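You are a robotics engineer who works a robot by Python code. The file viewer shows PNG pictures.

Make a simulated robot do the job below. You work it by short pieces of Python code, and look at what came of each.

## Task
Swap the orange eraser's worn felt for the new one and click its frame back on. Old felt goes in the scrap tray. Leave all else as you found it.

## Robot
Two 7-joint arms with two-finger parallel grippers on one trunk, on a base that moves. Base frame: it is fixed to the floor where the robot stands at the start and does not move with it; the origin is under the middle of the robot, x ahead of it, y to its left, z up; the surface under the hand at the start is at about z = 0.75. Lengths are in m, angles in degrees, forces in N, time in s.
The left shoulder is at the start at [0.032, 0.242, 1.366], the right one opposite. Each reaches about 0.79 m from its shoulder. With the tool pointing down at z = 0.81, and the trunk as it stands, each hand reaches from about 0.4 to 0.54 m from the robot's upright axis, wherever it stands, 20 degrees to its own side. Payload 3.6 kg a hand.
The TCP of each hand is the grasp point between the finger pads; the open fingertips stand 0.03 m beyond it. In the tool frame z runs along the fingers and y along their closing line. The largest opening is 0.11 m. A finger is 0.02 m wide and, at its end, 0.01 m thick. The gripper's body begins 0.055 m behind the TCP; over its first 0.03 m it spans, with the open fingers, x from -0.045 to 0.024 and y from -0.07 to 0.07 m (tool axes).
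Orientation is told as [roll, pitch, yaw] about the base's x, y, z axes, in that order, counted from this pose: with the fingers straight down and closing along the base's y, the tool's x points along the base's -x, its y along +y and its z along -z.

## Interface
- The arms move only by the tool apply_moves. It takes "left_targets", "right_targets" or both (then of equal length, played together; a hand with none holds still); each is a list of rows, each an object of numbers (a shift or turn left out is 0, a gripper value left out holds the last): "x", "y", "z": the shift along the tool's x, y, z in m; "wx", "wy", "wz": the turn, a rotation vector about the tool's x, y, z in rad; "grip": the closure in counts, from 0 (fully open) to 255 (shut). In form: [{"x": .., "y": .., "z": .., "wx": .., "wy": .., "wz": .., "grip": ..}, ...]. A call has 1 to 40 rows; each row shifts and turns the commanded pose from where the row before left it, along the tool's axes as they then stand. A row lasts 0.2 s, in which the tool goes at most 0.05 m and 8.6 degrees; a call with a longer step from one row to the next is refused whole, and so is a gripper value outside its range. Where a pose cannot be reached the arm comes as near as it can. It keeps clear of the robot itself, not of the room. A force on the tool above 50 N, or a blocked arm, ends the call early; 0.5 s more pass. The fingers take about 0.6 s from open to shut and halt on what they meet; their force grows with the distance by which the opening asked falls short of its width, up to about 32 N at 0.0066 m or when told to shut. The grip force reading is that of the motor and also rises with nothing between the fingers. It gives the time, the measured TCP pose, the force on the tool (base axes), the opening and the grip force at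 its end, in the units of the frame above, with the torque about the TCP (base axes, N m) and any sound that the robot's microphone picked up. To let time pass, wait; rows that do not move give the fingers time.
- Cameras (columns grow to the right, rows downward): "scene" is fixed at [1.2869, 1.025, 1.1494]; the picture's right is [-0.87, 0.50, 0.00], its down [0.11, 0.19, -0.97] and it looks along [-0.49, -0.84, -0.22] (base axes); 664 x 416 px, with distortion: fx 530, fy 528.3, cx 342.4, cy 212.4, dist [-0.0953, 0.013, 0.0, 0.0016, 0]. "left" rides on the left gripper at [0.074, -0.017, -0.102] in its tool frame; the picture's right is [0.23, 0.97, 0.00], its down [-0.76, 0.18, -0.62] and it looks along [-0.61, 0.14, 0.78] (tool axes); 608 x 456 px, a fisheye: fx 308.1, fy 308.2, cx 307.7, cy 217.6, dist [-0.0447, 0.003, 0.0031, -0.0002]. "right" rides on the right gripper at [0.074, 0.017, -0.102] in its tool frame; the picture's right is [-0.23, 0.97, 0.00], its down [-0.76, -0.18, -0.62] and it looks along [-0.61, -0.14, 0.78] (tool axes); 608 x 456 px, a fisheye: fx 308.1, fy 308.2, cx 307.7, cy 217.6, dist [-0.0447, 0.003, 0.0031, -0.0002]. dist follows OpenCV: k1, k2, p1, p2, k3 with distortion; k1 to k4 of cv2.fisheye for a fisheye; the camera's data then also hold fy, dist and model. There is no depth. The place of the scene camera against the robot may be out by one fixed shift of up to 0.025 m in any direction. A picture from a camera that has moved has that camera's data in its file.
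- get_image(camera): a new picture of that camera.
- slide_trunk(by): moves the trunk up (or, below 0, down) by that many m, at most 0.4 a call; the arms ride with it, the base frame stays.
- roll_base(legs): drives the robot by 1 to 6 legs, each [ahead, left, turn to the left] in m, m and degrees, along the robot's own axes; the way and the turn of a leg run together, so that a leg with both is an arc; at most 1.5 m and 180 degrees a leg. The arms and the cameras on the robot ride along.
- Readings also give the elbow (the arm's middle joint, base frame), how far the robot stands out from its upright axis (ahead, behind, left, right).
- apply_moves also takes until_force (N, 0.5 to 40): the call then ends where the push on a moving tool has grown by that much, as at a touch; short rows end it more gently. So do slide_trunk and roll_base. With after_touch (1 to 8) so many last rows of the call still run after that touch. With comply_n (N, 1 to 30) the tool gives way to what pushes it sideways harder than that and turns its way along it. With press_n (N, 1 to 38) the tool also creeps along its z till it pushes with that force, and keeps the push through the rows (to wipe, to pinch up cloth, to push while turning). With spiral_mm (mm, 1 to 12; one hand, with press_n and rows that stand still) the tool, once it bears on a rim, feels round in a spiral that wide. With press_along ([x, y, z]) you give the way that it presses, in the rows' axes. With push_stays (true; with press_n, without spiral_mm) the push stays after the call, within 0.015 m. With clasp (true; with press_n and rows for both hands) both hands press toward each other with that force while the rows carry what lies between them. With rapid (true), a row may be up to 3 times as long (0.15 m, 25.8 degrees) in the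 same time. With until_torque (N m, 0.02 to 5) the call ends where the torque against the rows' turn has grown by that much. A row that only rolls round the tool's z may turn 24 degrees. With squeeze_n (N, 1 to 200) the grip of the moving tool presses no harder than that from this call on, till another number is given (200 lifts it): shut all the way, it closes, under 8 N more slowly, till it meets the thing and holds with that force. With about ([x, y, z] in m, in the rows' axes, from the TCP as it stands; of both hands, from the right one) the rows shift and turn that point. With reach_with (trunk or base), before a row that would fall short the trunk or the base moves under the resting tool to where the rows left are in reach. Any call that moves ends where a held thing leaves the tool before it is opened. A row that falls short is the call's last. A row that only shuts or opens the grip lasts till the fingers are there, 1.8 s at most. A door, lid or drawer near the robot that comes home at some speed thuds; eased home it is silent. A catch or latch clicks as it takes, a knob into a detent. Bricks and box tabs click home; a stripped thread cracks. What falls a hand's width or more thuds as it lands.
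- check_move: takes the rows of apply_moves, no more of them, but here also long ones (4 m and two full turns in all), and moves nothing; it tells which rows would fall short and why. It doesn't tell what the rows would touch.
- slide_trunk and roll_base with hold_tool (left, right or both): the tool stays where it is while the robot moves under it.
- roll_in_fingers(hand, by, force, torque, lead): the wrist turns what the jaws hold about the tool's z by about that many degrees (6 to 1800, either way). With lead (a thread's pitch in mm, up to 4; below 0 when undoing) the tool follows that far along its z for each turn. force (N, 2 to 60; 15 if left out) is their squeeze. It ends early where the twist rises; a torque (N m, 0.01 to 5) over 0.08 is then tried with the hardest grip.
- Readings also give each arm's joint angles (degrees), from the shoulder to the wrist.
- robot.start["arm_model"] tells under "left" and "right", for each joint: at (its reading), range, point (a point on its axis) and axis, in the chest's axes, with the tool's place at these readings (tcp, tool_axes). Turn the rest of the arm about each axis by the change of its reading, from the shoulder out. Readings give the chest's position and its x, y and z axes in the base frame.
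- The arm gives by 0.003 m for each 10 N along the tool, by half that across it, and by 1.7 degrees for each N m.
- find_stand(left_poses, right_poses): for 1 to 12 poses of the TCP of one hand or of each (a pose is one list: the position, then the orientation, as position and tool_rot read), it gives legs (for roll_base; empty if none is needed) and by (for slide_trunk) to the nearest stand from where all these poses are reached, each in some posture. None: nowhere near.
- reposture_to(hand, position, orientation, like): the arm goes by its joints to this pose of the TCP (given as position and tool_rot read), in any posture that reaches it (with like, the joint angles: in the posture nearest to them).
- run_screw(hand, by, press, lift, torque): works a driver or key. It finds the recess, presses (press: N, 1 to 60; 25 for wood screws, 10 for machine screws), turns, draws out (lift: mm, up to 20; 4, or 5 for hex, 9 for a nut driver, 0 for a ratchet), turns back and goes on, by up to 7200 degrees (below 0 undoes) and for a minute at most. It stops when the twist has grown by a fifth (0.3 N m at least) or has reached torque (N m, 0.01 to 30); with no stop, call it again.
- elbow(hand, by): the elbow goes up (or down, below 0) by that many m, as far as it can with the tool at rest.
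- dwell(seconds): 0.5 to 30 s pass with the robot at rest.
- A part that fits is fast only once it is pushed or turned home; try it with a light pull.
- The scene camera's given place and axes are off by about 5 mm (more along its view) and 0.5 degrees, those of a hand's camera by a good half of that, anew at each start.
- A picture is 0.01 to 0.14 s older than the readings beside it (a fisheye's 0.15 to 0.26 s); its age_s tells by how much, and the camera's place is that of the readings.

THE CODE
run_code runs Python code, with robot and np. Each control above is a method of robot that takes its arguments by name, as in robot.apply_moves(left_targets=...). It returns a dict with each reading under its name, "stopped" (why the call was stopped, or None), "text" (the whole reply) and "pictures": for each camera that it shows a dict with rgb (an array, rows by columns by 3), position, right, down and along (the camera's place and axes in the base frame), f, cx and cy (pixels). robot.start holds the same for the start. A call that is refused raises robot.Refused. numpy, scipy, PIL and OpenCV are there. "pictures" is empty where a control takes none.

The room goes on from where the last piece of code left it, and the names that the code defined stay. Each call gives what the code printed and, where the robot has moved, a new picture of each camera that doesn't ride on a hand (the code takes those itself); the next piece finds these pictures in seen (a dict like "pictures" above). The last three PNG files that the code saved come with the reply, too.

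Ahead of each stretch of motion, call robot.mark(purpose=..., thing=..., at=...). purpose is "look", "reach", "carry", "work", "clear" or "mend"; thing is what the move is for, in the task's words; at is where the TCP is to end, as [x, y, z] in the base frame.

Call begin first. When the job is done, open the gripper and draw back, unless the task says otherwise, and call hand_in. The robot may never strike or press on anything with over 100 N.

Request:
begin()

```text
The code runs in /workdir/runs/start0.
time: 0.0
left_position: [0.2817, -0.0439, 0.9659]
left_tool_rot: [0.0, 0.0, -0.1]
left_ft_force: [0.9, 0.1, 0.6]
left_torque: [0.0, 0.01, 0.04]
left_width: 0.1102
left_finger_force: 0.0
left_joint angles: [53.4, 6.1, -91.5, 99.5, 87.1, -110.8, 129.5]
left_elbow: [0.279, 0.2477, 1.1686]
right_position: [0.2983, -0.3892, 0.9276]
right_tool_rot: [-0.2, 0.0, 0.1]
right_ft_force: [0.0, 0.3, 0.0]
right_torque: [0.01, 0.0, 0.03]
right_width: 0.1099
right_finger_force: 0.1
right_joint angles: [2.1, 64.2, -31.0, 110.1, 79.1, -87.4, 58.4]
right_elbow: [0.0568, -0.5125, 1.2177]
trunk travel left (down, up): [-0.48, 0.284]
robot x, y, heading: [0.002, -0.0046, -0.1]
stands out: [0.357, 0.274, 0.308, 0.593]
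chest position: [0.0129, -0.0015, 1.3661]
chest axes: [[0.9994, 0.0, -0.035], [0.0, 1.0, 0.0002], [0.035, -0.0002, 0.9994]]
at 0 s; pictures: scene
```

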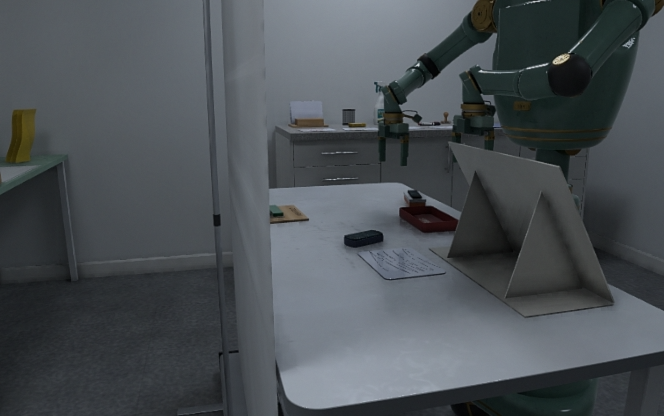

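```python
from PIL import Image
import cv2
print(robot.start.keys())
print(robot.start['arm_model'])
def save(p,name,scale=2,crop=None):
    im=p['rgb'] if isinstance(p,dict) else p
    im=np.asarray(im).astype(np.uint8)
    if crop: 
        x0,y0,x1,y1=crop; im=im[y0:y1,x0:x1]
    im=cv2.resize(im,None,fx=scale,fy=scale,interpolation=cv2.INTER_CUBIC)
    Image.fromarray(im).save(name)
P={}
for c in ['scene','left','right']:
    r=robot.get_image(camera=c)
    P[c]=r['pictures'][c]
    print({k:v for k,v in P[c].items() if k!='rgb'})
    save(P[c],c+'.png')
```

```text
dict_keys(['stopped', 'text', 'time', 'left_position', 'left_tool_rot', 'left_ft_force', 'left_torque', 'left_width', 'left_finger_force', 'left_joint angles', 'left_elbow', 'right_position', 'right_tool_rot', 'right_ft_force', 'right_torque', 'right_width', 'right_finger_force', 'right_joint angles', 'right_elbow', 'trunk travel left (down, up)', 'robot x, y, heading', 'stands out', 'chest position', 'chest axes', 'pictures', 'arm_model'])
{'left': {'at': [53.36, 6.09, -91.54, 99.45, 87.13, -110.79, 129.52], 'range': [[-66.0, 170.0], [-23.0, 147.0], [-147.0, 147.0], [2.0, 144.0], [-164.0, 164.0], [-164.0, 164.0], [-172.0, 172.0]], 'point': [[0.0196, 0.174, 0.0002], [0.0196, 0.242, 0.0002], [0.0943, 0.2519, -0.0553], [0.2706, 0.2461, -0.1874], [0.2881, 0.1524, -0.2035], [0.2757, -0.0431, -0.2008], [0.2777, -0.0431, -0.2558]], 'axis': [[0.0, -1.0, 0.0002], [0.5966, 0.0002, 0.8026], [-0.798, -0.1059, 0.5932], [-0.5986, 0.0265, -0.8006], [0.0629, 0.9979, -0.014], [-0.6851, 0.5511, 0.4764], [-0.0349, 0.0002, 0.9994]], 'slides': [False, False, False, False, False, False, False], 'tcp': [0.2824, -0.0431, -0.3907], 'tool_axes': [[-0.9994, -0.0001, -0.0349], [-0.0001, 1.0, -0.0002], [0.0349, -0.0002, -0.9994]]},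 'right': {'at': [2.09, 64.23, -31.04, 110.14, 79.13, -87.36, 58.38], 'range': [[-66.0, 170.0], [-23.0, 147.0], [-147.0, 147.0], [2.0, 144.0], [-164.0, 164.0], [-164.0, 164.0], [-172.0, 172.0]], 'point': [[0.0196, -0.1734, 0.0003], [0.0196, -0.2414, 0.0003], [0.0211, -0.3257, -0.0404], [0.05, -0.5159, -0.1478], [0.1343, -0.4903, -0.1877], [0.2938, -0.3884, -0.238], [0.2957, -0.3885, -0.2929]], 'axis': [[0.0, -1.0, 0.0002], [-0.9993, 0.0, -0.0367], [0.016, -0.9006, -0.4343], [0.4869, -0.3724, 0.7901], [0.8144, 0.5204, -0.2566], [0.7553, -0.4539, -0.4728], [0.0357, -0.0017, -0.9994]], 'slides': [False, False, False, False, False, False, False], 'tcp': [0.3006, -0.3887, -0.4279], 'tool_axes': [[-0.9994, -0.0012, -0.0357], [-0.0012, 1.0, -0.0017], [0.0357, -0.0017, -0.9994]]}}
{'position': array([1.2869, 1.025 , 1.1494]), 'right': array([-0.8651,  0.5015,  0.    ]), 'down': array([ 0.1126,  0.1942, -0.9745]), 'along': array([-0.4887, -0.8431, -0.2244]), 'f': 530.0, 'cx': 342.4, 'cy': 212.4, 'fy': 528.3, 'dist': array([-0.0953,  0.013 ,  0.    ,  0.0016,  0.    ]), 'model': 'radial', 'age_s': 0.052}
{'position': array([ 0.2073, -0.0612,  1.069 ]), 'right': array([-2.289e-01,  9.734e-01,  3.000e-04]), 'down': array([0.7614, 0.1789, 0.6231]), 'along': array([ 0.6065,  0.1428, -0.7822]), 'f': 308.1, 'cx': 307.7, 'cy': 217.6, 'fy': 308.2, 'dist': array([-0.0447,  0.003 ,  0.0031, -0.0002]), 'model': 'fisheye', 'age_s': 0.248}
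{'position': array([ 0.2255, -0.3721,  1.0311]), 'right': array([ 0.2265,  0.974 , -0.0017]), 'down': array([ 0.7611, -0.176 ,  0.6243]), 'along': array([ 0.6077, -0.1426, -0.7812]), 'f': 308.1, 'cx': 307.7, 'cy': 217.6, 'fy': 308.2, 'dist': array([-0.0447,  0.003 ,  0.0031, -0.0002]), 'model': 'fisheye', 'age_s': 0.216}
at 0 s; pictures: scene.png, left.png, right.png
```

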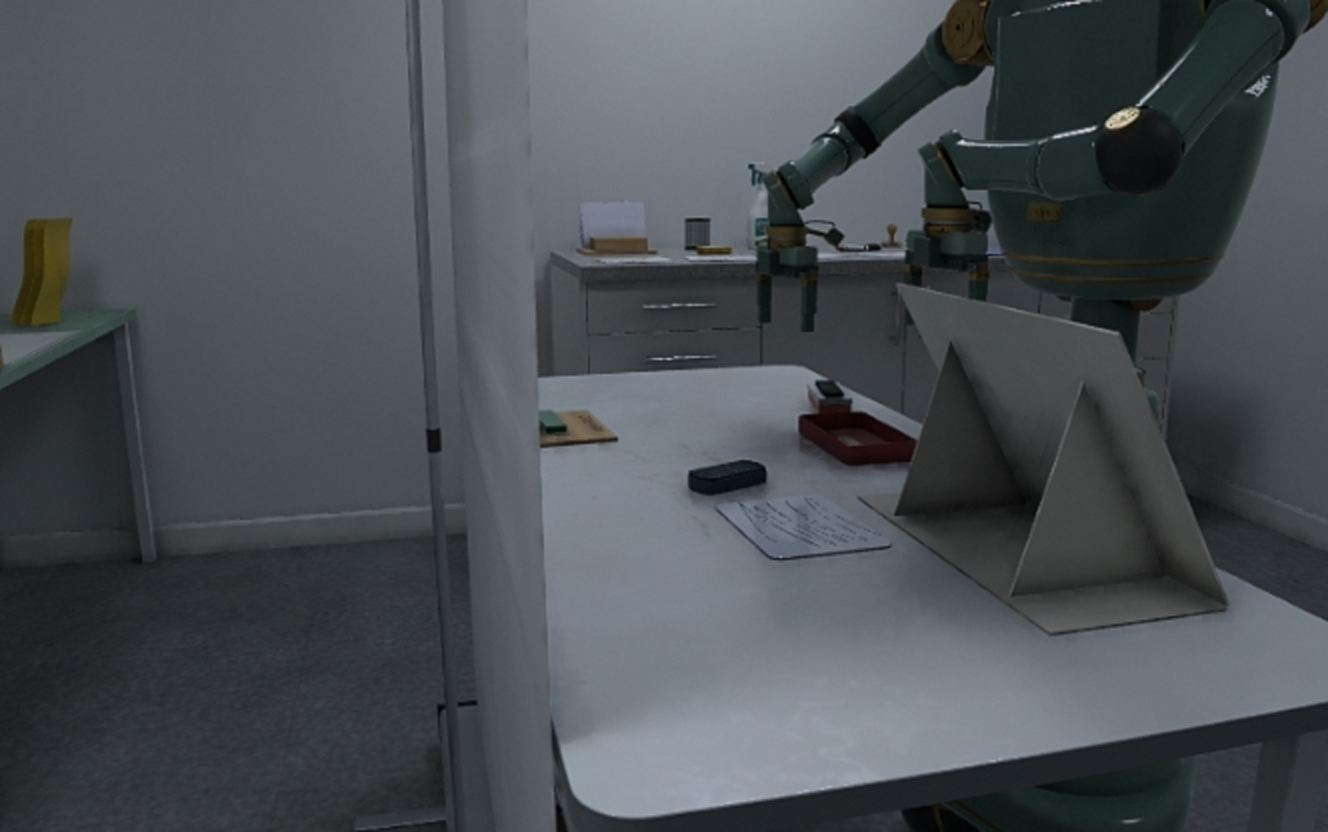

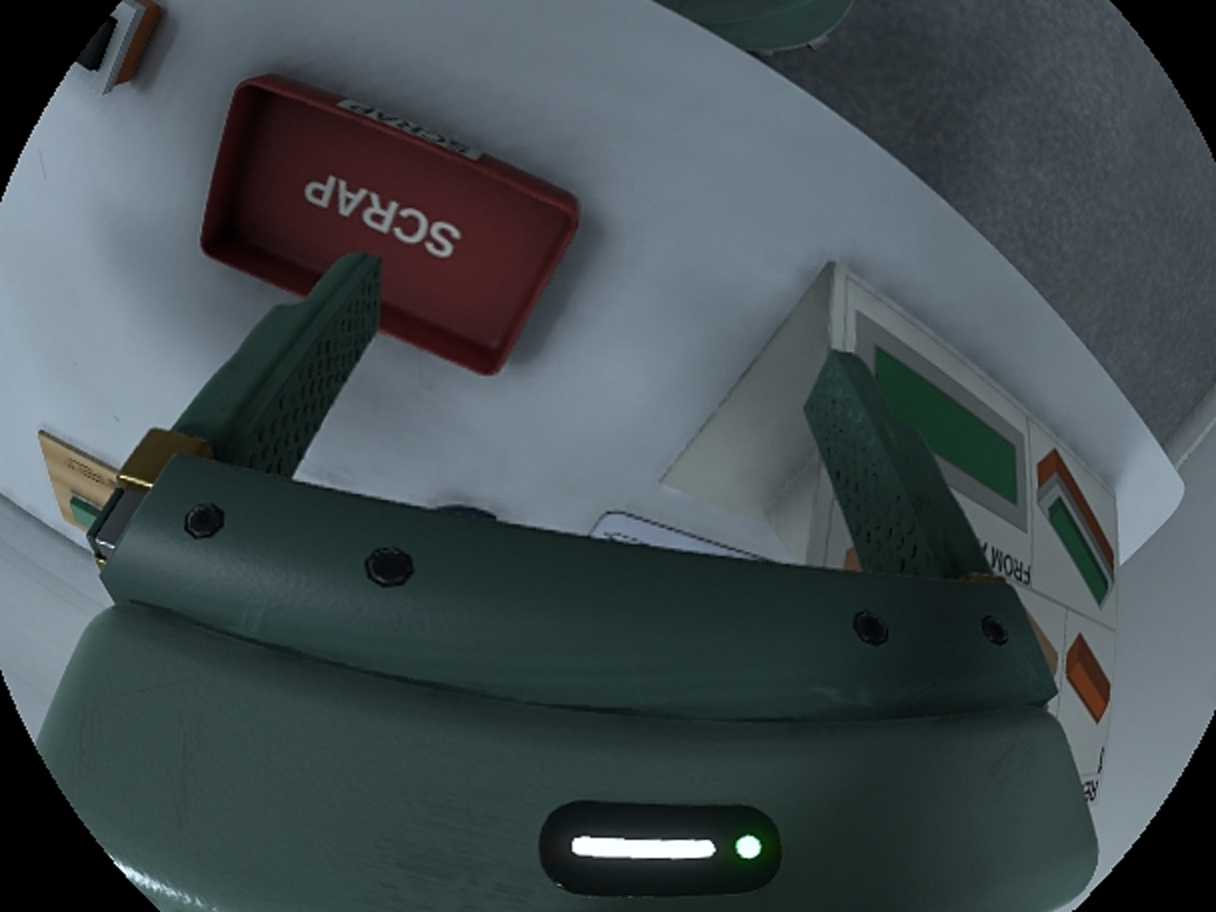

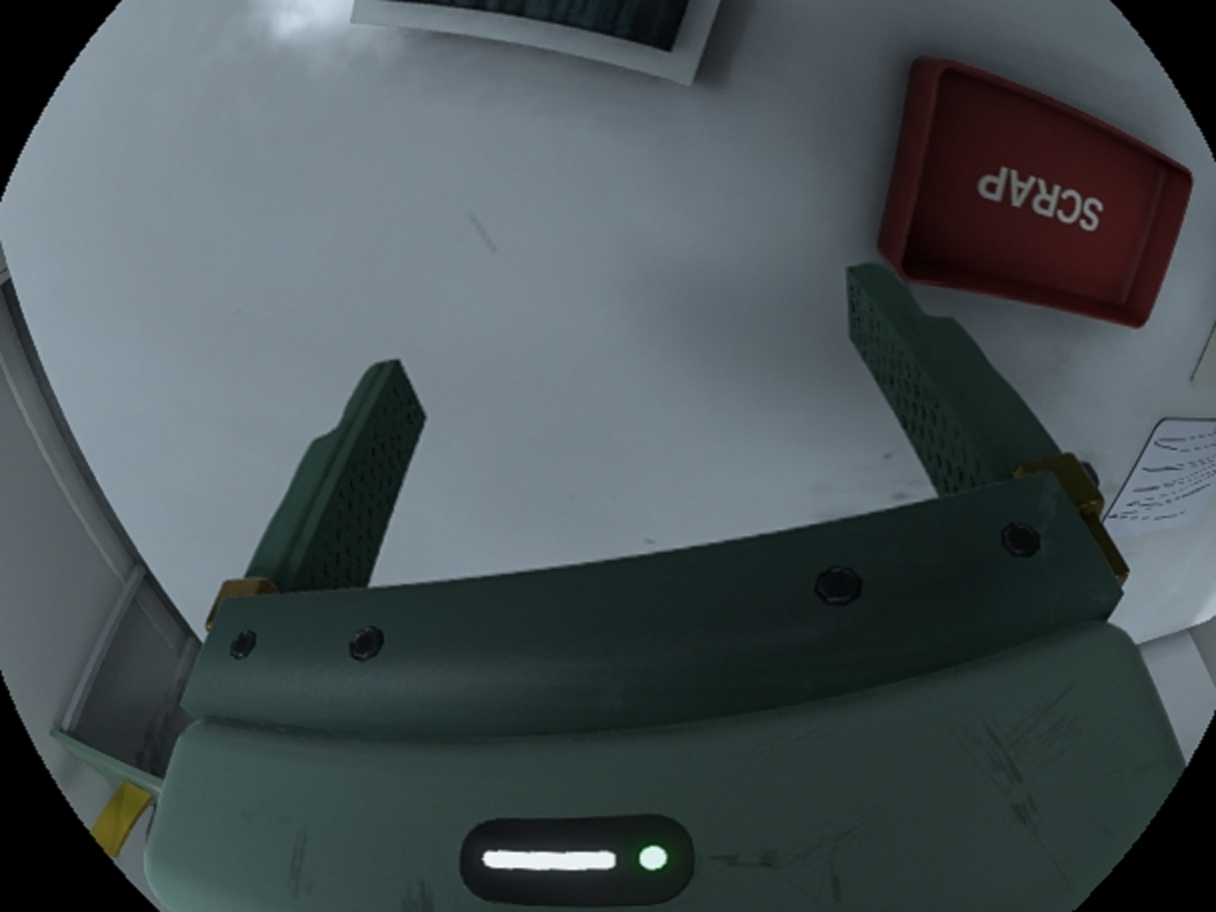

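```python
from scipy.spatial.transform import Rotation as Rot
def camR(p): return np.stack([p['right'],p['down'],p['along']],1)
def camK(p): return np.array([[p['f'],0,p['cx']],[0,p.get('fy',p['f']),p['cy']],[0,0,1.]])
def proj(p,X):
    X=np.asarray(X,float); sh=X.shape[:-1]
    c=(X.reshape(-1,3)-p['position'])@camR(p)
    d=np.asarray(p['dist'],float)
    if p['model']=='fisheye':
        r=np.hypot(c[:,0],c[:,1]); th=np.arctan2(r,c[:,2])
        td=th*(1+d[0]*th**2+d[1]*th**4+d[2]*th**6+d[3]*th**8)
        x=c[:,0]*td/np.maximum(r,1e-9); y=c[:,1]*td/np.maximum(r,1e-9)
    else:
        a=c[:,0]/c[:,2]; b=c[:,1]/c[:,2]; r2=a*a+b*b
        k=1+d[0]*r2+d[1]*r2**2+d[4]*r2**3
        x=a*k+2*d[2]*a*b+d[3]*(r2+2*a*a); y=b*k+d[2]*(r2+2*b*b)+2*d[3]*a*b
    return np.stack([p['f']*x+p['cx'],p['fy']*y+p['cy']],1).reshape(*sh,2)
def ray(p,uv):
    uv=np.asarray(uv,float).reshape(-1,1,2)
    if p['model']=='fisheye':
        x=(uv[:,0,0]-p['cx'])/p['f']; y=(uv[:,0,1]-p['cy'])/p['fy']; td=np.hypot(x,y); d=p['dist']; th=td.copy()
        for i in range(30): th=td/(1+d[0]*th**2+d[1]*th**4+d[2]*th**6+d[3]*th**8)
        s=np.sin(th)/np.maximum(td,1e-9); v=np.stack([x*s,y*s,np.cos(th)],1)
    else:
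        n=cv2.undistortPoints(uv,camK(p),np.asarray(p['dist'],float))[:,0]
        v=np.c_[n,np.ones(len(n))]; v/=np.linalg.norm(v,axis=1)[:,None]
    return v@camR(p).T
def onz(p,uv,z):
    v=ray(p,uv); t=(z-p['position'][2])/v[:,2]
    return p['position']+v*t[:,None]
def tri(obs):
    A=np.zeros((3,3)); b=np.zeros(3)
    for p,uv in obs:
        v=ray(p,uv)[0]; M=np.eye(3)-np.outer(v,v); A+=M; b+=M@p['position']
    X=np.linalg.solve(A,b)
    return X,[np.round(proj(p,X)-uv,1) for p,uv in obs]
def ortho(p,z,xr,yr,res=0.0005,grid=0.05,gain=1.3):
    # image: up=+x, left=+y
    xs=np.arange(xr[1],xr[0],-res); ys=np.arange(yr[1],yr[0],-res)
    X=np.stack(list(np.meshgrid(xs,ys,indexing='ij'))+[np.full((len(xs),len(ys)),z)],-1)
    uv=proj(p,X).astype(np.float32)
    im=cv2.remap(np.asarray(p['rgb']).astype(np.uint8),uv[...,0],uv[...,1],cv2.INTER_CUBIC)
    im=np.clip(im*gain,0,255).astype(np.uint8).copy()
    if grid:
        for x in np.arange(np.ceil(xr[0]/grid)*grid,xr[1],grid):
            i=int(round((xr[1]-x)/res)); cv2.line(im,(0,i),(12,i),(255,255,0),1); cv2.putText(im,'%.2f'%x,(14,i+4),0,0.4,(255,255,0),1)
            for y in np.arange(np.ceil(yr[0]/grid)*grid,yr[1],grid):
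                j=int(round((yr[1]-y)/res)); cv2.drawMarker(im,(j,i),(255,255,0),0,5,1)
        for y in np.arange(np.ceil(yr[0]/grid)*grid,yr[1],grid):
            j=int(round((yr[1]-y)/res)); cv2.putText(im,'%.2f'%y,(j-18,12),0,0.4,(255,255,0),1)
    return im
def virt(p,target,fov=40,size=900,up=(0,0,1),gain=1.4):
    a=np.asarray(target,float)-p['position']; a/=np.linalg.norm(a)
    r=np.cross(a,up); r/=np.linalg.norm(r); d=np.cross(a,r)
    t=np.tan(np.radians(fov/2))*np.linspace(-1,1,size)
    U,V=np.meshgrid(t,t)
    X=p['position']+a+U[...,None]*r+V[...,None]*d
    uv=proj(p,X).astype(np.float32)
    im=cv2.remap(np.asarray(p['rgb']).astype(np.uint8),uv[...,0],uv[...,1],cv2.INTER_CUBIC)
    return np.clip(im*gain,0,255).astype(np.uint8)
save(np.clip(P['scene']['rgb']*1.6,0,255),'a.png',6,(255,170,475,290))
save(ortho(P['left'],0.75,(0.1,0.9),(-0.6,0.5),0.001),'b.png',1)
save(ortho(P['right'],0.75,(0.1,0.9),(-0.7,0.4),0.001),'c.png',1)
print(onz(P['scene'],[[415,206],[277,216],[308,220],[295,205],[363,245],[430,249],[526,316],[613,304],[270,189],[402,183],[300,408]],0.75))
```

```text
[[ 0.14324574 -0.43425637  0.75      ]
 [ 0.62836642 -0.53729001  0.75      ]
 [ 0.56510245 -0.4371946   0.75      ]
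 [ 0.50450419 -0.66316964  0.75      ]
 [ 0.5635209  -0.11417346  0.75      ]
 [ 0.43338039  0.00417106  0.75      ]
 [ 0.55152726  0.42487829  0.75      ]
 [ 0.36165739  0.4771639   0.75      ]
 [ 0.45955616 -1.00452419  0.75      ]
 [-0.10388798 -0.84741351  0.75      ]
 [ 1.0325048   0.47632302  0.75      ]]
at 0 s; pictures: a.png, b.png, c.png
```

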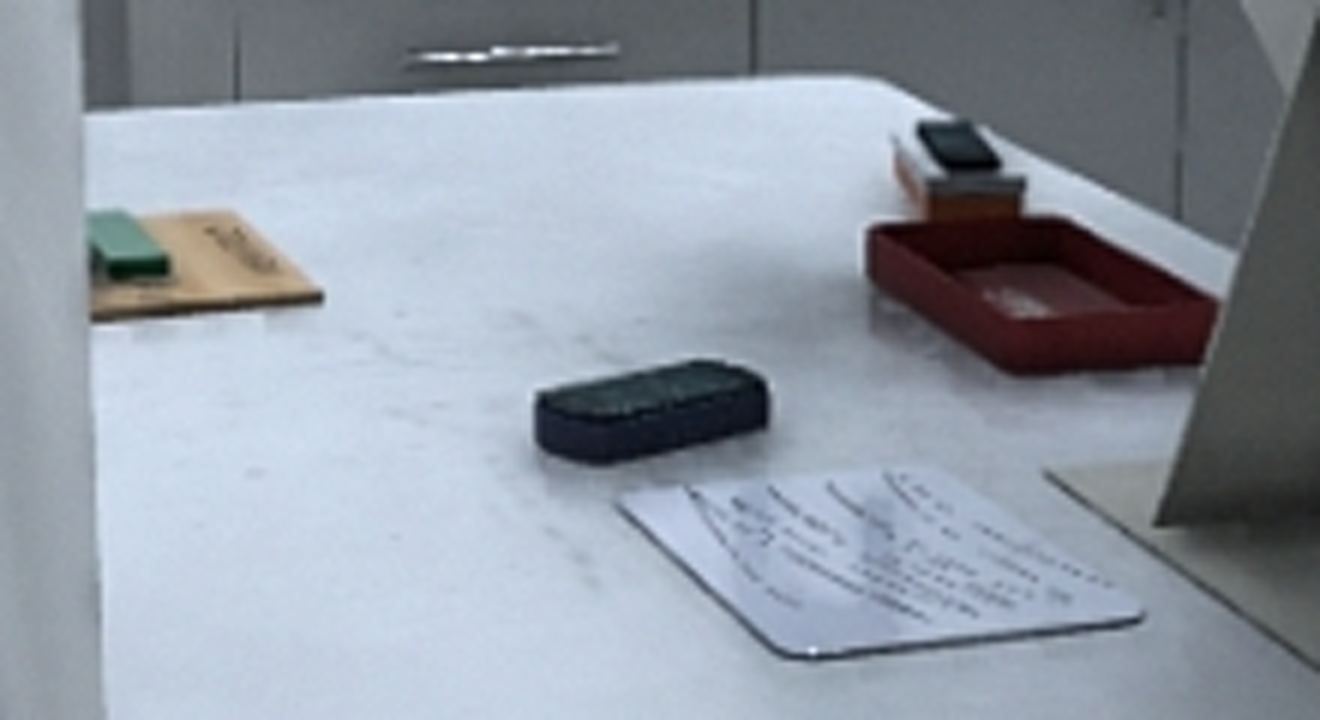

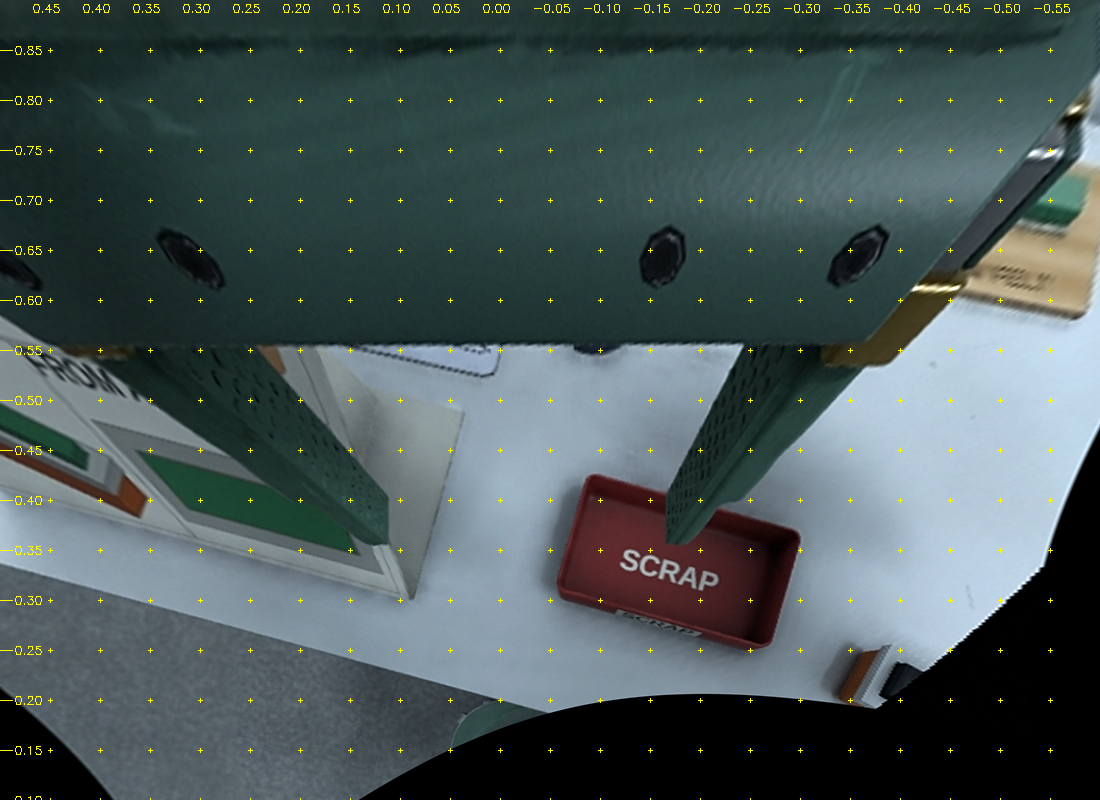

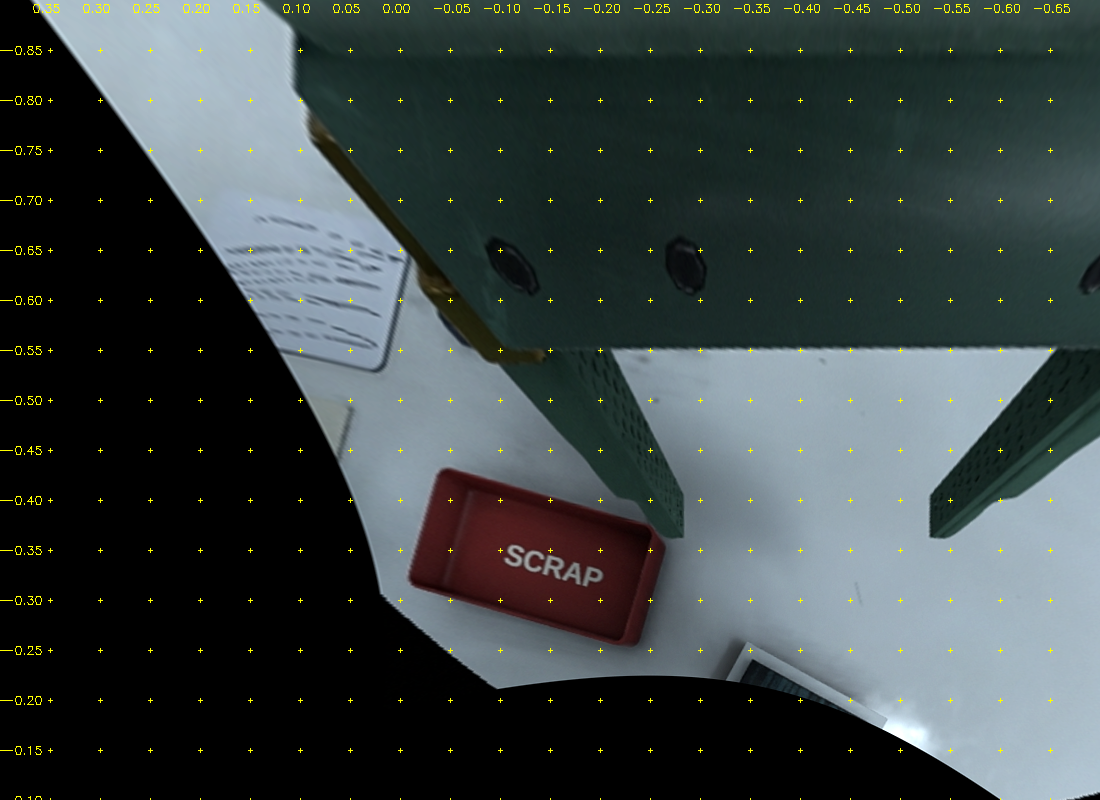

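```python
save(virt(P['left'],(0.40,0.3,0.85),60),'a.png',1)
save(virt(P['left'],(0.21,-0.37,0.78),22,gain=1.8),'b.png',1)
save(np.clip(P['scene']['rgb']*1.8,0,255),'c.png',20,(395,182,440,215))
print('card base corner',tri([(P['left'],(330,241)),(P['right'],(596,190))]))
print('scratch',tri([(P['left'],(21,82)),(P['right'],(241.5,116.5))]))
print('frame corner',tri([(P['left'],(52,47)),(P['right'],(346,42.5))]))
print(onz(P['scene'],[[448,142],[559,166]],0.97))
print(proj(P['scene'],np.array([[0.2983,-0.3892+0.06,0.8976],[0.2983,-0.3892-0.06,0.8976],[0.49,0.04,0.755]])))
```

```text
card base corner (array([0.48162922, 0.0345    , 0.76073132]), [array([-0.3,  1.3]), array([-0.2, -1.2])])
scratch (array([ 0.3021406 , -0.45386243,  0.76189089]), [array([-0.1,  1.1]), array([-0.4, -1.7])])
frame corner (array([ 0.25243128, -0.34933434,  0.78822656]), [array([-0.1,  1.6]), array([-0.6, -2.4])])
[[-0.00623223 -0.44358189  0.97      ]
 [ 0.16777173  0.17360622  0.97      ]]
[[397.85648609 171.94243816]
 [376.84760655 167.32361893]
 [421.40744464 254.02688993]]
at 0 s; pictures: a.png, b.png, c.png
```

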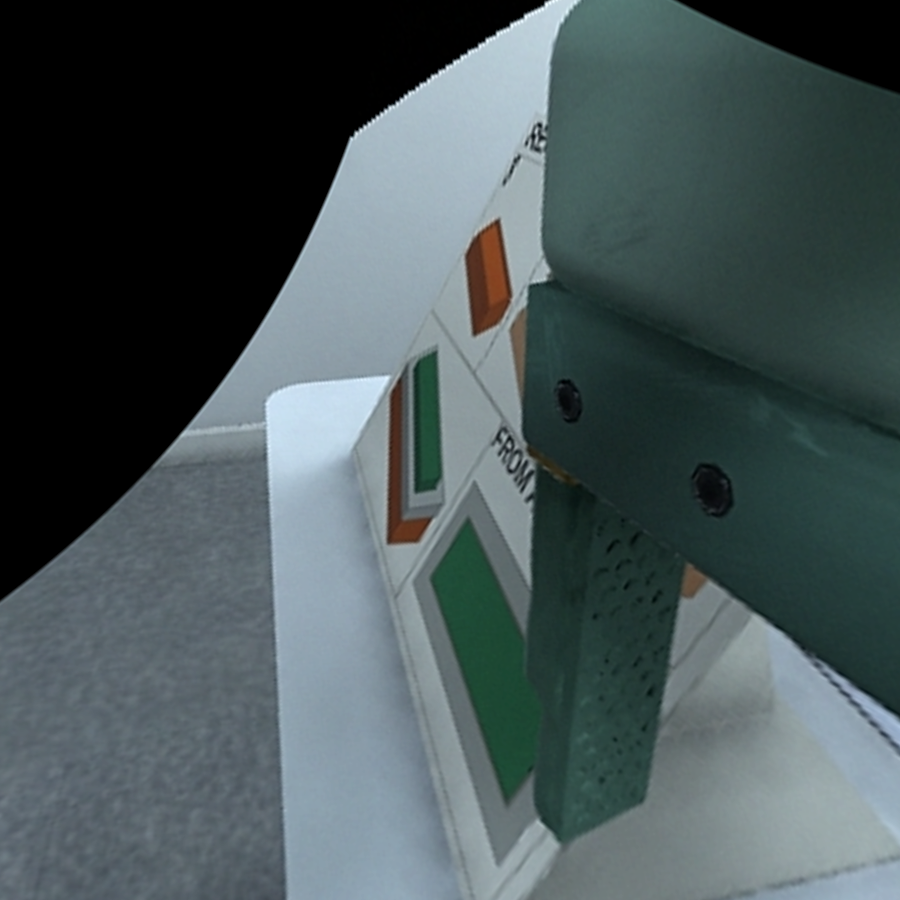

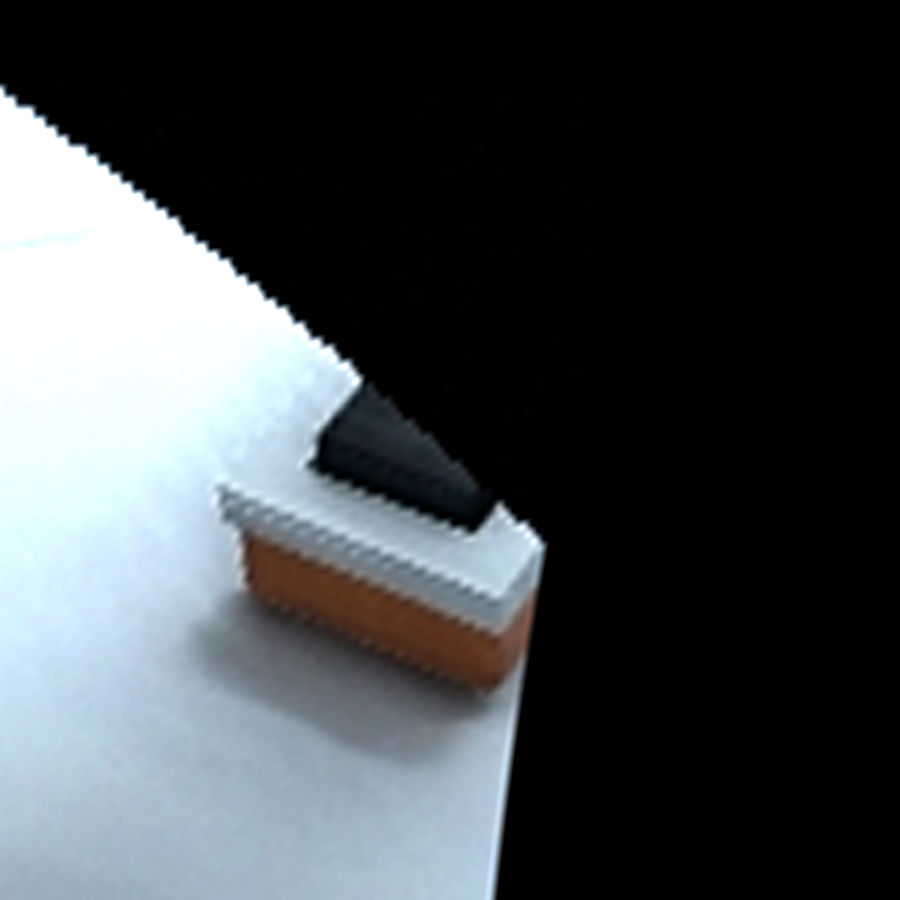

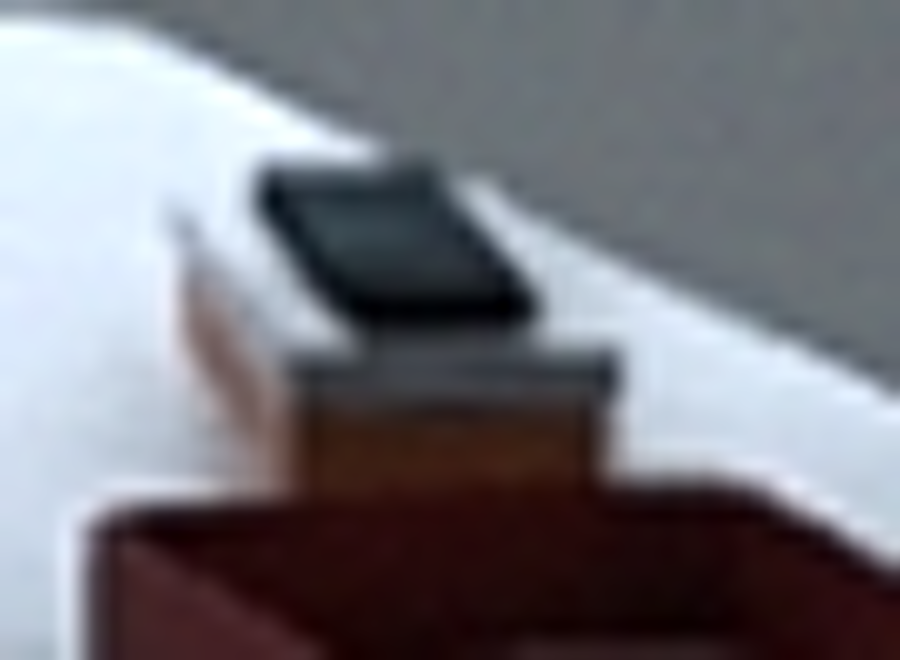

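```python
from scipy.spatial.transform import Slerp
from scipy.interpolate import PchipInterpolator
R0=np.diag([-1.,1,-1])
def Rm(rpy): return Rot.from_euler('xyz',rpy,degrees=True).as_matrix()@R0
def rpy(R): return Rot.from_matrix(R@R0).as_euler('xyz',degrees=True)
S=dict(robot.start)
def upd(r):
    for k,v in r.items():
        if k!='pictures': S[k]=v
    return r
def pose(h): return np.array(S[h+'_position'],float),Rm(S[h+'_tool_rot'])
def sample(h,wps,n=None,v=0.035,w=6.5,start=None):
    p0,Ra=start if start is not None else pose(h)
    ps=[p0]; Rs=[Ra]
    for p,o in wps:
        ps.append(np.array(p,float)); Rs.append(Rs[-1] if o is None else (Rm(o) if np.ndim(o)==1 else np.array(o)))
    ps=np.array(ps); RR=Rot.from_matrix(np.array(Rs))
    d=[max(np.linalg.norm(ps[i+1]-ps[i])/v,np.degrees((RR[i].inv()*RR[i+1]).magnitude())/w,0.05) for i in range(len(wps))]
    T=np.r_[0,np.cumsum(d)]
    if n is None: n=int(np.ceil(T[-1]))+1
    wt=np.ones(n)
    if n>=3: wt[0]=wt[-1]=0.5
    t=np.minimum(np.r_[0,np.cumsum(wt)]/wt.sum()*T[-1],T[-1])
    return PchipInterpolator(T,ps)(t),Slerp(T,RR)(t).as_matrix()
def rows(h,wps,grip=None,n=None,v=0.035,w=6.5,start=None):
    pp,RR=sample(h,wps,n,v,w,start); out=[]
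    for i in range(len(pp)-1):
        d=RR[i].T@(pp[i+1]-pp[i]); q=Rot.from_matrix(RR[i].T@RR[i+1]).as_rotvec()
        r=dict(zip(['x','y','z','wx','wy','wz'],map(float,np.r_[d,q])))
        if grip is not None: r['grip']=float(grip)
        out.append(r)
    return out
def G(wd): return float(np.clip(255*(1-wd/0.11),0,255))
def show(r,hs=('left','right')):
    print('t',r.get('time'),'stopped',r['stopped'])
    for h in hs: print(h,*[(k,r.get(h+'_'+k)) for k in ['position','tool_rot','ft_force','torque','width','finger_force','elbow']])
    known=set(robot.start.keys())
    for l in r['text'].split('\n'):
        if l.split(':')[0] not in known: print('  >',l)
def pic(c):
    r=robot.get_image(camera=c); return r['pictures'][c]
# card top corner
sc=P['scene']
for uv,a,b in [((448-6.5,142+6),(0.30,0.09),(0.49,0.04)),((559-9,166+8),(0.40,0.49),(0.59,0.44))]:
    v=ray(sc,uv)[0]; a=np.array(a); b=np.array(b); nrm=np.array([-(b-a)[1],(b-a)[0]])
    t=((a-sc['position'][:2])@nrm)/(v[:2]@nrm); print(sc['position']+t*v)
rw=rows('left',[((0.29,0.03,1.08),(0,-8,-5)),((0.31,0.22,1.14),(0,-17,-8))])
print(len(rw)); print(robot.check_move(left_targets=rw)['text'])
```

```text
[0.44877664 0.05084825 1.01689169]
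[0.5526543  0.44982782 1.01610576]
11
left hand would fall short: row 9, 10, 11 (row 9: joint 4 at its end (1 is at the shoulder); short by 0.005 m and 0.0 degrees; the last pose is in reach with the trunk moved by 0.05 m; with reach_with the robot looks for a place from which the rows are in reach)
at 0 s; pictures: scene
```

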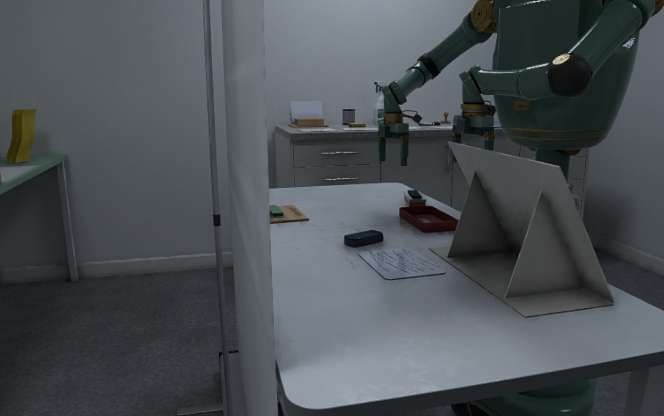

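```python
rw=rows('left',[((0.29,0.04,1.05),(0,-9,0)),((0.315,0.19,1.10),(0,-20,-3))])
c=robot.check_move(left_targets=rw)['text']; print(len(rw),c)
if 'fall short' not in c:
    robot.mark(purpose='look',thing='instruction card for the eraser',at=[0.315,0.19,1.10])
    r=upd(robot.apply_moves(left_targets=rw)); show(r)
    L1=pic('left'); save(L1['rgb'][::-1,::-1],'a.png',2)
```

```text
9 left hand would fall short: row 9 (row 9: joint 4 at its end (1 is at the shoulder); short by 0.01 m and 1.0 degrees; the last pose is in reach with the trunk moved by 0.05 m; with reach_with the robot looks for a place from which the rows are in reach)
at 0 s; pictures: scene
```

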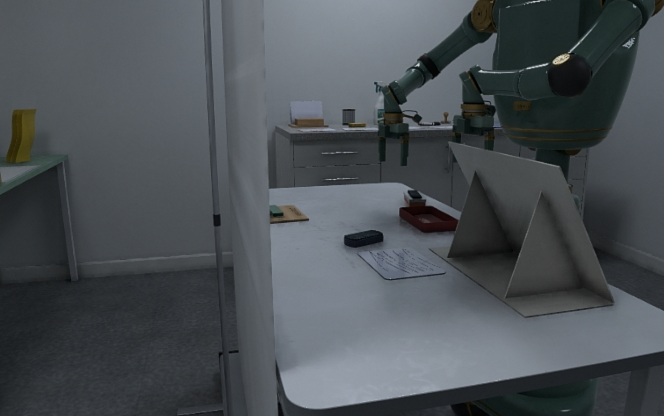

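```python
for tgt,o in [((0.325,0.16,1.09),(0,-19,3)),((0.33,0.14,1.08),(3,-19,5)),((0.34,0.12,1.08),(5,-19,8))]:
    rw=rows('left',[((0.295,0.03,1.04),(0,-9,0)),(tgt,o)])
    c=robot.check_move(left_targets=rw)['text']; print(len(rw),c)
    if 'fall short' not in c:
        robot.mark(purpose='look',thing='instruction card for the eraser',at=list(tgt))
        r=upd(robot.apply_moves(left_targets=rw)); show(r)
        L1=pic('left'); save(L1['rgb'][::-1,::-1],'a.png',2)
        break
```

```text
9 every row is in reach
t 2.3 stopped None
left ('position', [0.3251, 0.1608, 1.0895]) ('tool_rot', [0.1, -19.2, 2.8]) ('ft_force', [1.1, -1.2, 0.0]) ('torque', [0.0, 0.0, 0.0]) ('width', 0.1102) ('finger_force', 0.1) ('elbow', [0.2468, 0.447, 1.2585])
right ('position', [0.2981, -0.3893, 0.9275]) ('tool_rot', [-0.1, 0.0, 0.1]) ('ft_force', [-0.5, -0.1, -0.3]) ('torque', [0.06, -0.01, -0.02]) ('width', 0.1099) ('finger_force', 0.0) ('elbow', [0.0585, -0.5135, 1.2162])
  > left joints allow a turn about the tool's z of: [300.0, -40.0]
at 2 s; pictures: scene, a.png
```

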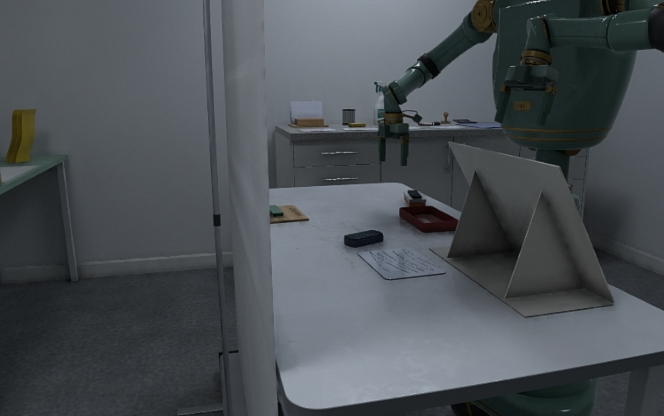

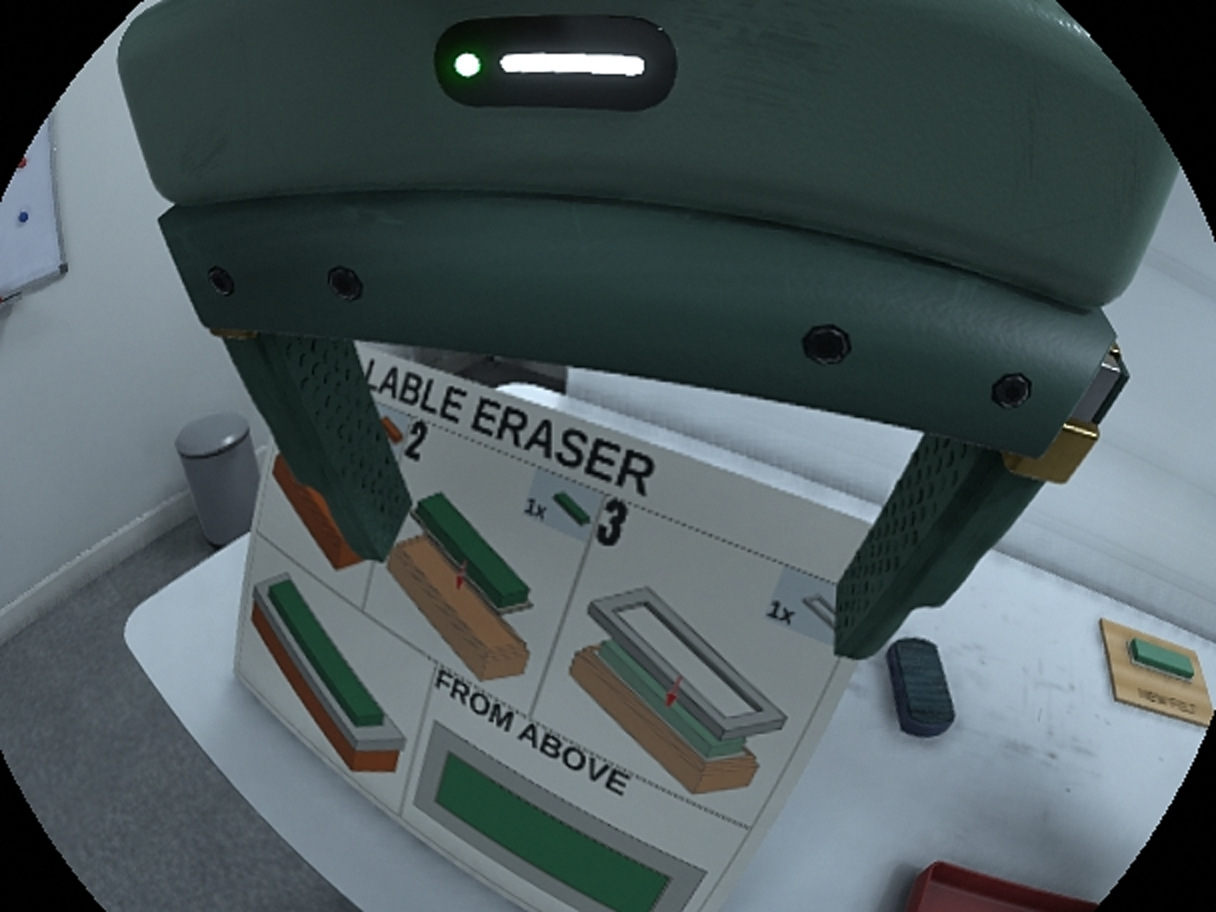

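```python
def planeview(p,o,ex,ey,W,H,res,gain=1.6):
    u=np.arange(0,W,res); v=np.arange(H,0,-res)
    U,V=np.meshgrid(u,v); X=np.array(o)+U[...,None]*np.array(ex)+V[...,None]*np.array(ey)
    uv=proj(p,X).astype(np.float32)
    im=cv2.remap(np.asarray(p['rgb']).astype(np.uint8),uv[...,0],uv[...,1],cv2.INTER_CUBIC)
    return np.clip(im*gain,0,255).astype(np.uint8)
o=np.array([0.405,0.50,0.755]); ex=np.array([-0.1,-0.4,0]); ex/=np.linalg.norm(ex); ey=np.array([0.149,-0.04,0.262]); ey/=np.linalg.norm(ey)
save(planeview(L1,o-0.02*ex,ex,ey,0.47,0.33,0.00035),'a.png',1)
save(virt(L1,(0.68,-0.5,0.76),20,gain=1.5),'b.png',1)
save(ortho(L1,0.755,(0.3,1.0),(-0.8,0.1),0.001),'c.png',1)
```

```text
at 2 s; pictures: a.png, b.png, c.png
```

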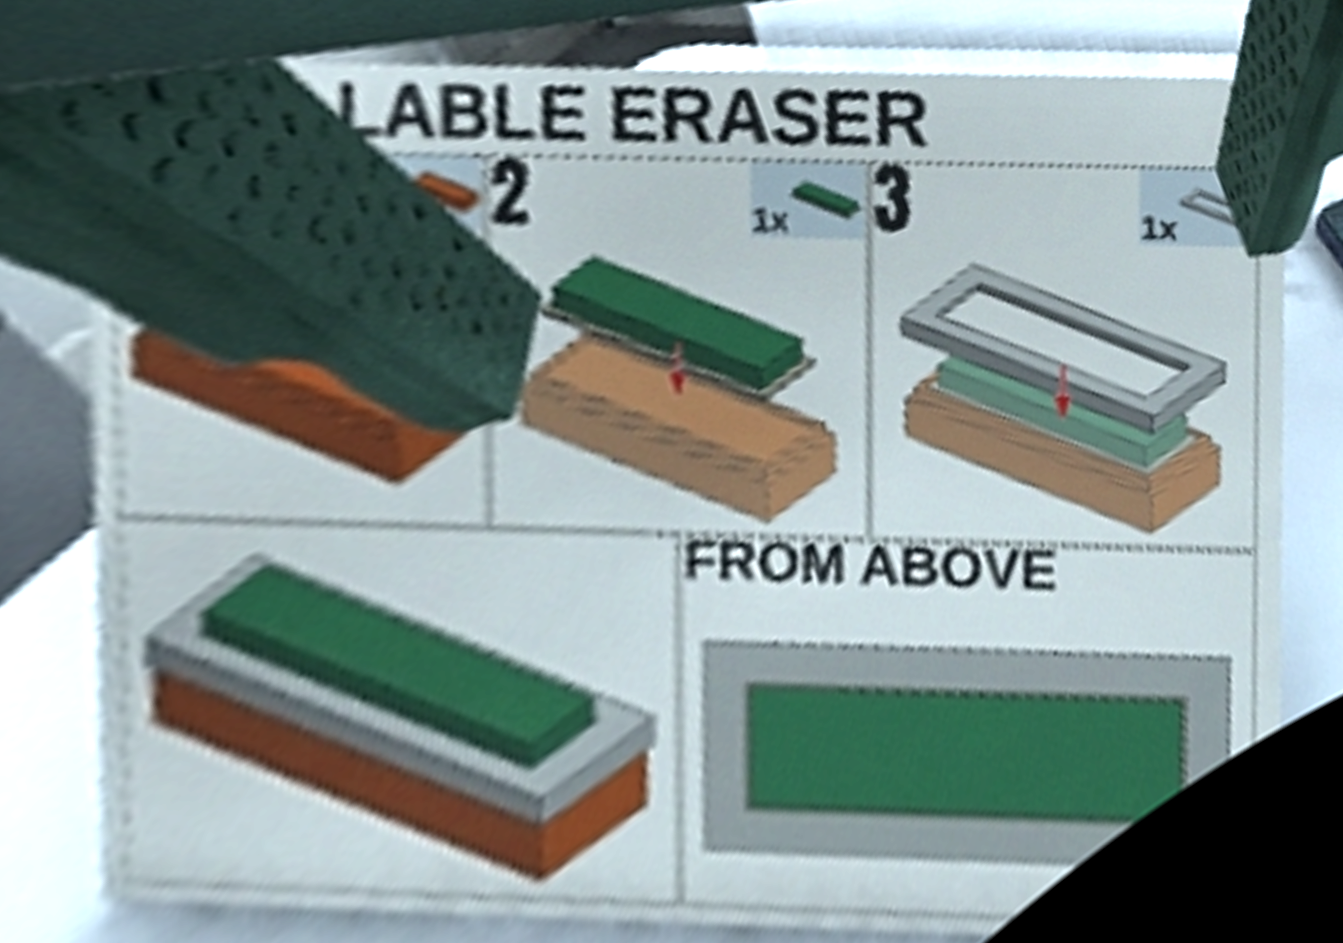

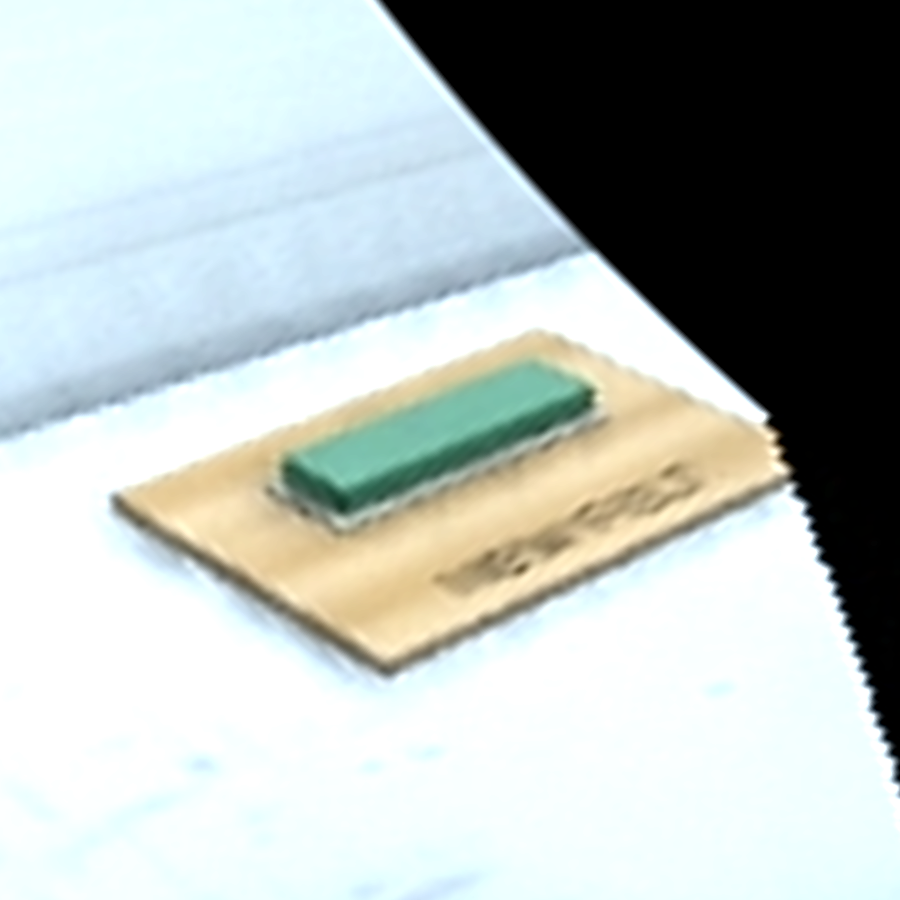

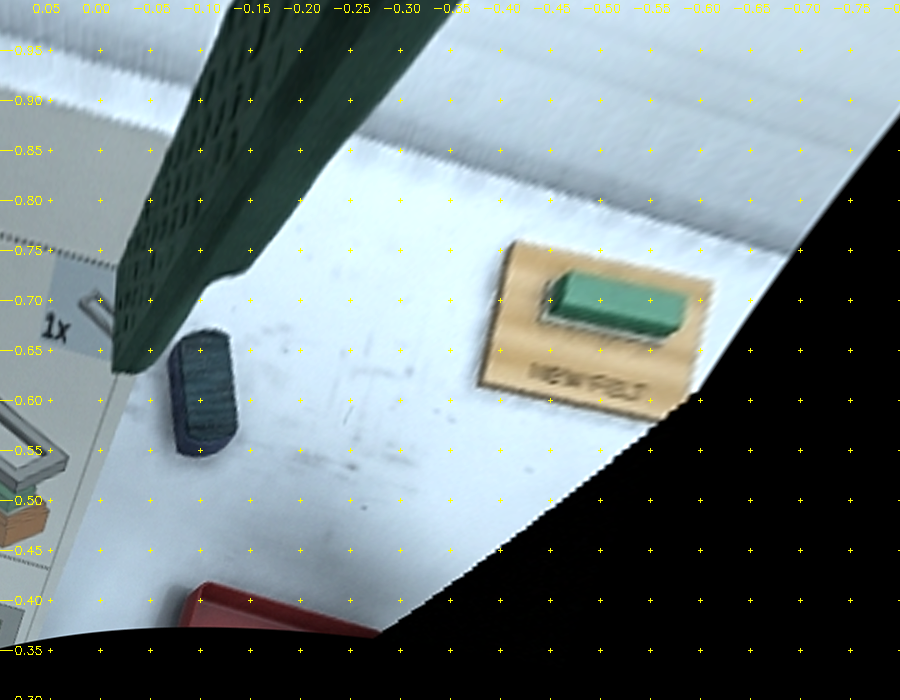

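```python
def fs(**k):
    try:
        r=robot.find_stand(**k); print({a:b for a,b in r.items() if a not in ('pictures',)})
    except Exception as e: print('ERR',e)
fs(left_poses=[[0.68,-0.51,0.795,0,0,-104]])
fs(right_poses=[[0.68,-0.51,0.795,0,0,76]])
fs(left_poses=[[0.68,-0.51,0.795,0,0,-104],[0.2,-0.41,0.815,0,0,-119],[0.33,-0.16,0.80,0,0,-104]],right_poses=[[0.2,-0.41,0.81,0,0,61]])
fs(left_poses=[[0.2,-0.41,0.815,0,0,-119],[0.235,-0.35,0.82,0,-40,-119],[0.33,-0.16,0.80,0,0,-104]],right_poses=[[0.2,-0.41,0.81,0,0,61]])
save(np.clip(seen['scene']['rgb']*2.0,0,255),'a.png',4,(420,0,664,416))
save(virt(P['left'],(0.1,0.1,0.3),60,up=(1,0,0),gain=1.6),'b.png',1)
```

```text
{'stopped': None, 'text': 'legs: [[0.0, -0.3, 0.0], [0.0, 0.0, -60.0]]\nby: -0.3', 'legs': [[0.0, -0.3, 0.0], [0.0, 0.0, -60.0]], 'by': -0.3}
{'stopped': None, 'text': 'legs: [[0.075, -0.15, 0.0], [0.0, 0.0, 30.0]]\nby: -0.2', 'legs': [[0.075, -0.15, 0.0], [0.0, 0.0, 30.0]], 'by': -0.2}
{'stopped': None, 'text': 'legs: None\nby: None', 'legs': None, 'by': None}
{'stopped': None, 'text': 'legs: [[-0.075, -0.3, 0.0]]\nby: -0.2', 'legs': [[-0.075, -0.3, 0.0]], 'by': -0.2}
at 2 s; pictures: scene, a.png, b.png
```

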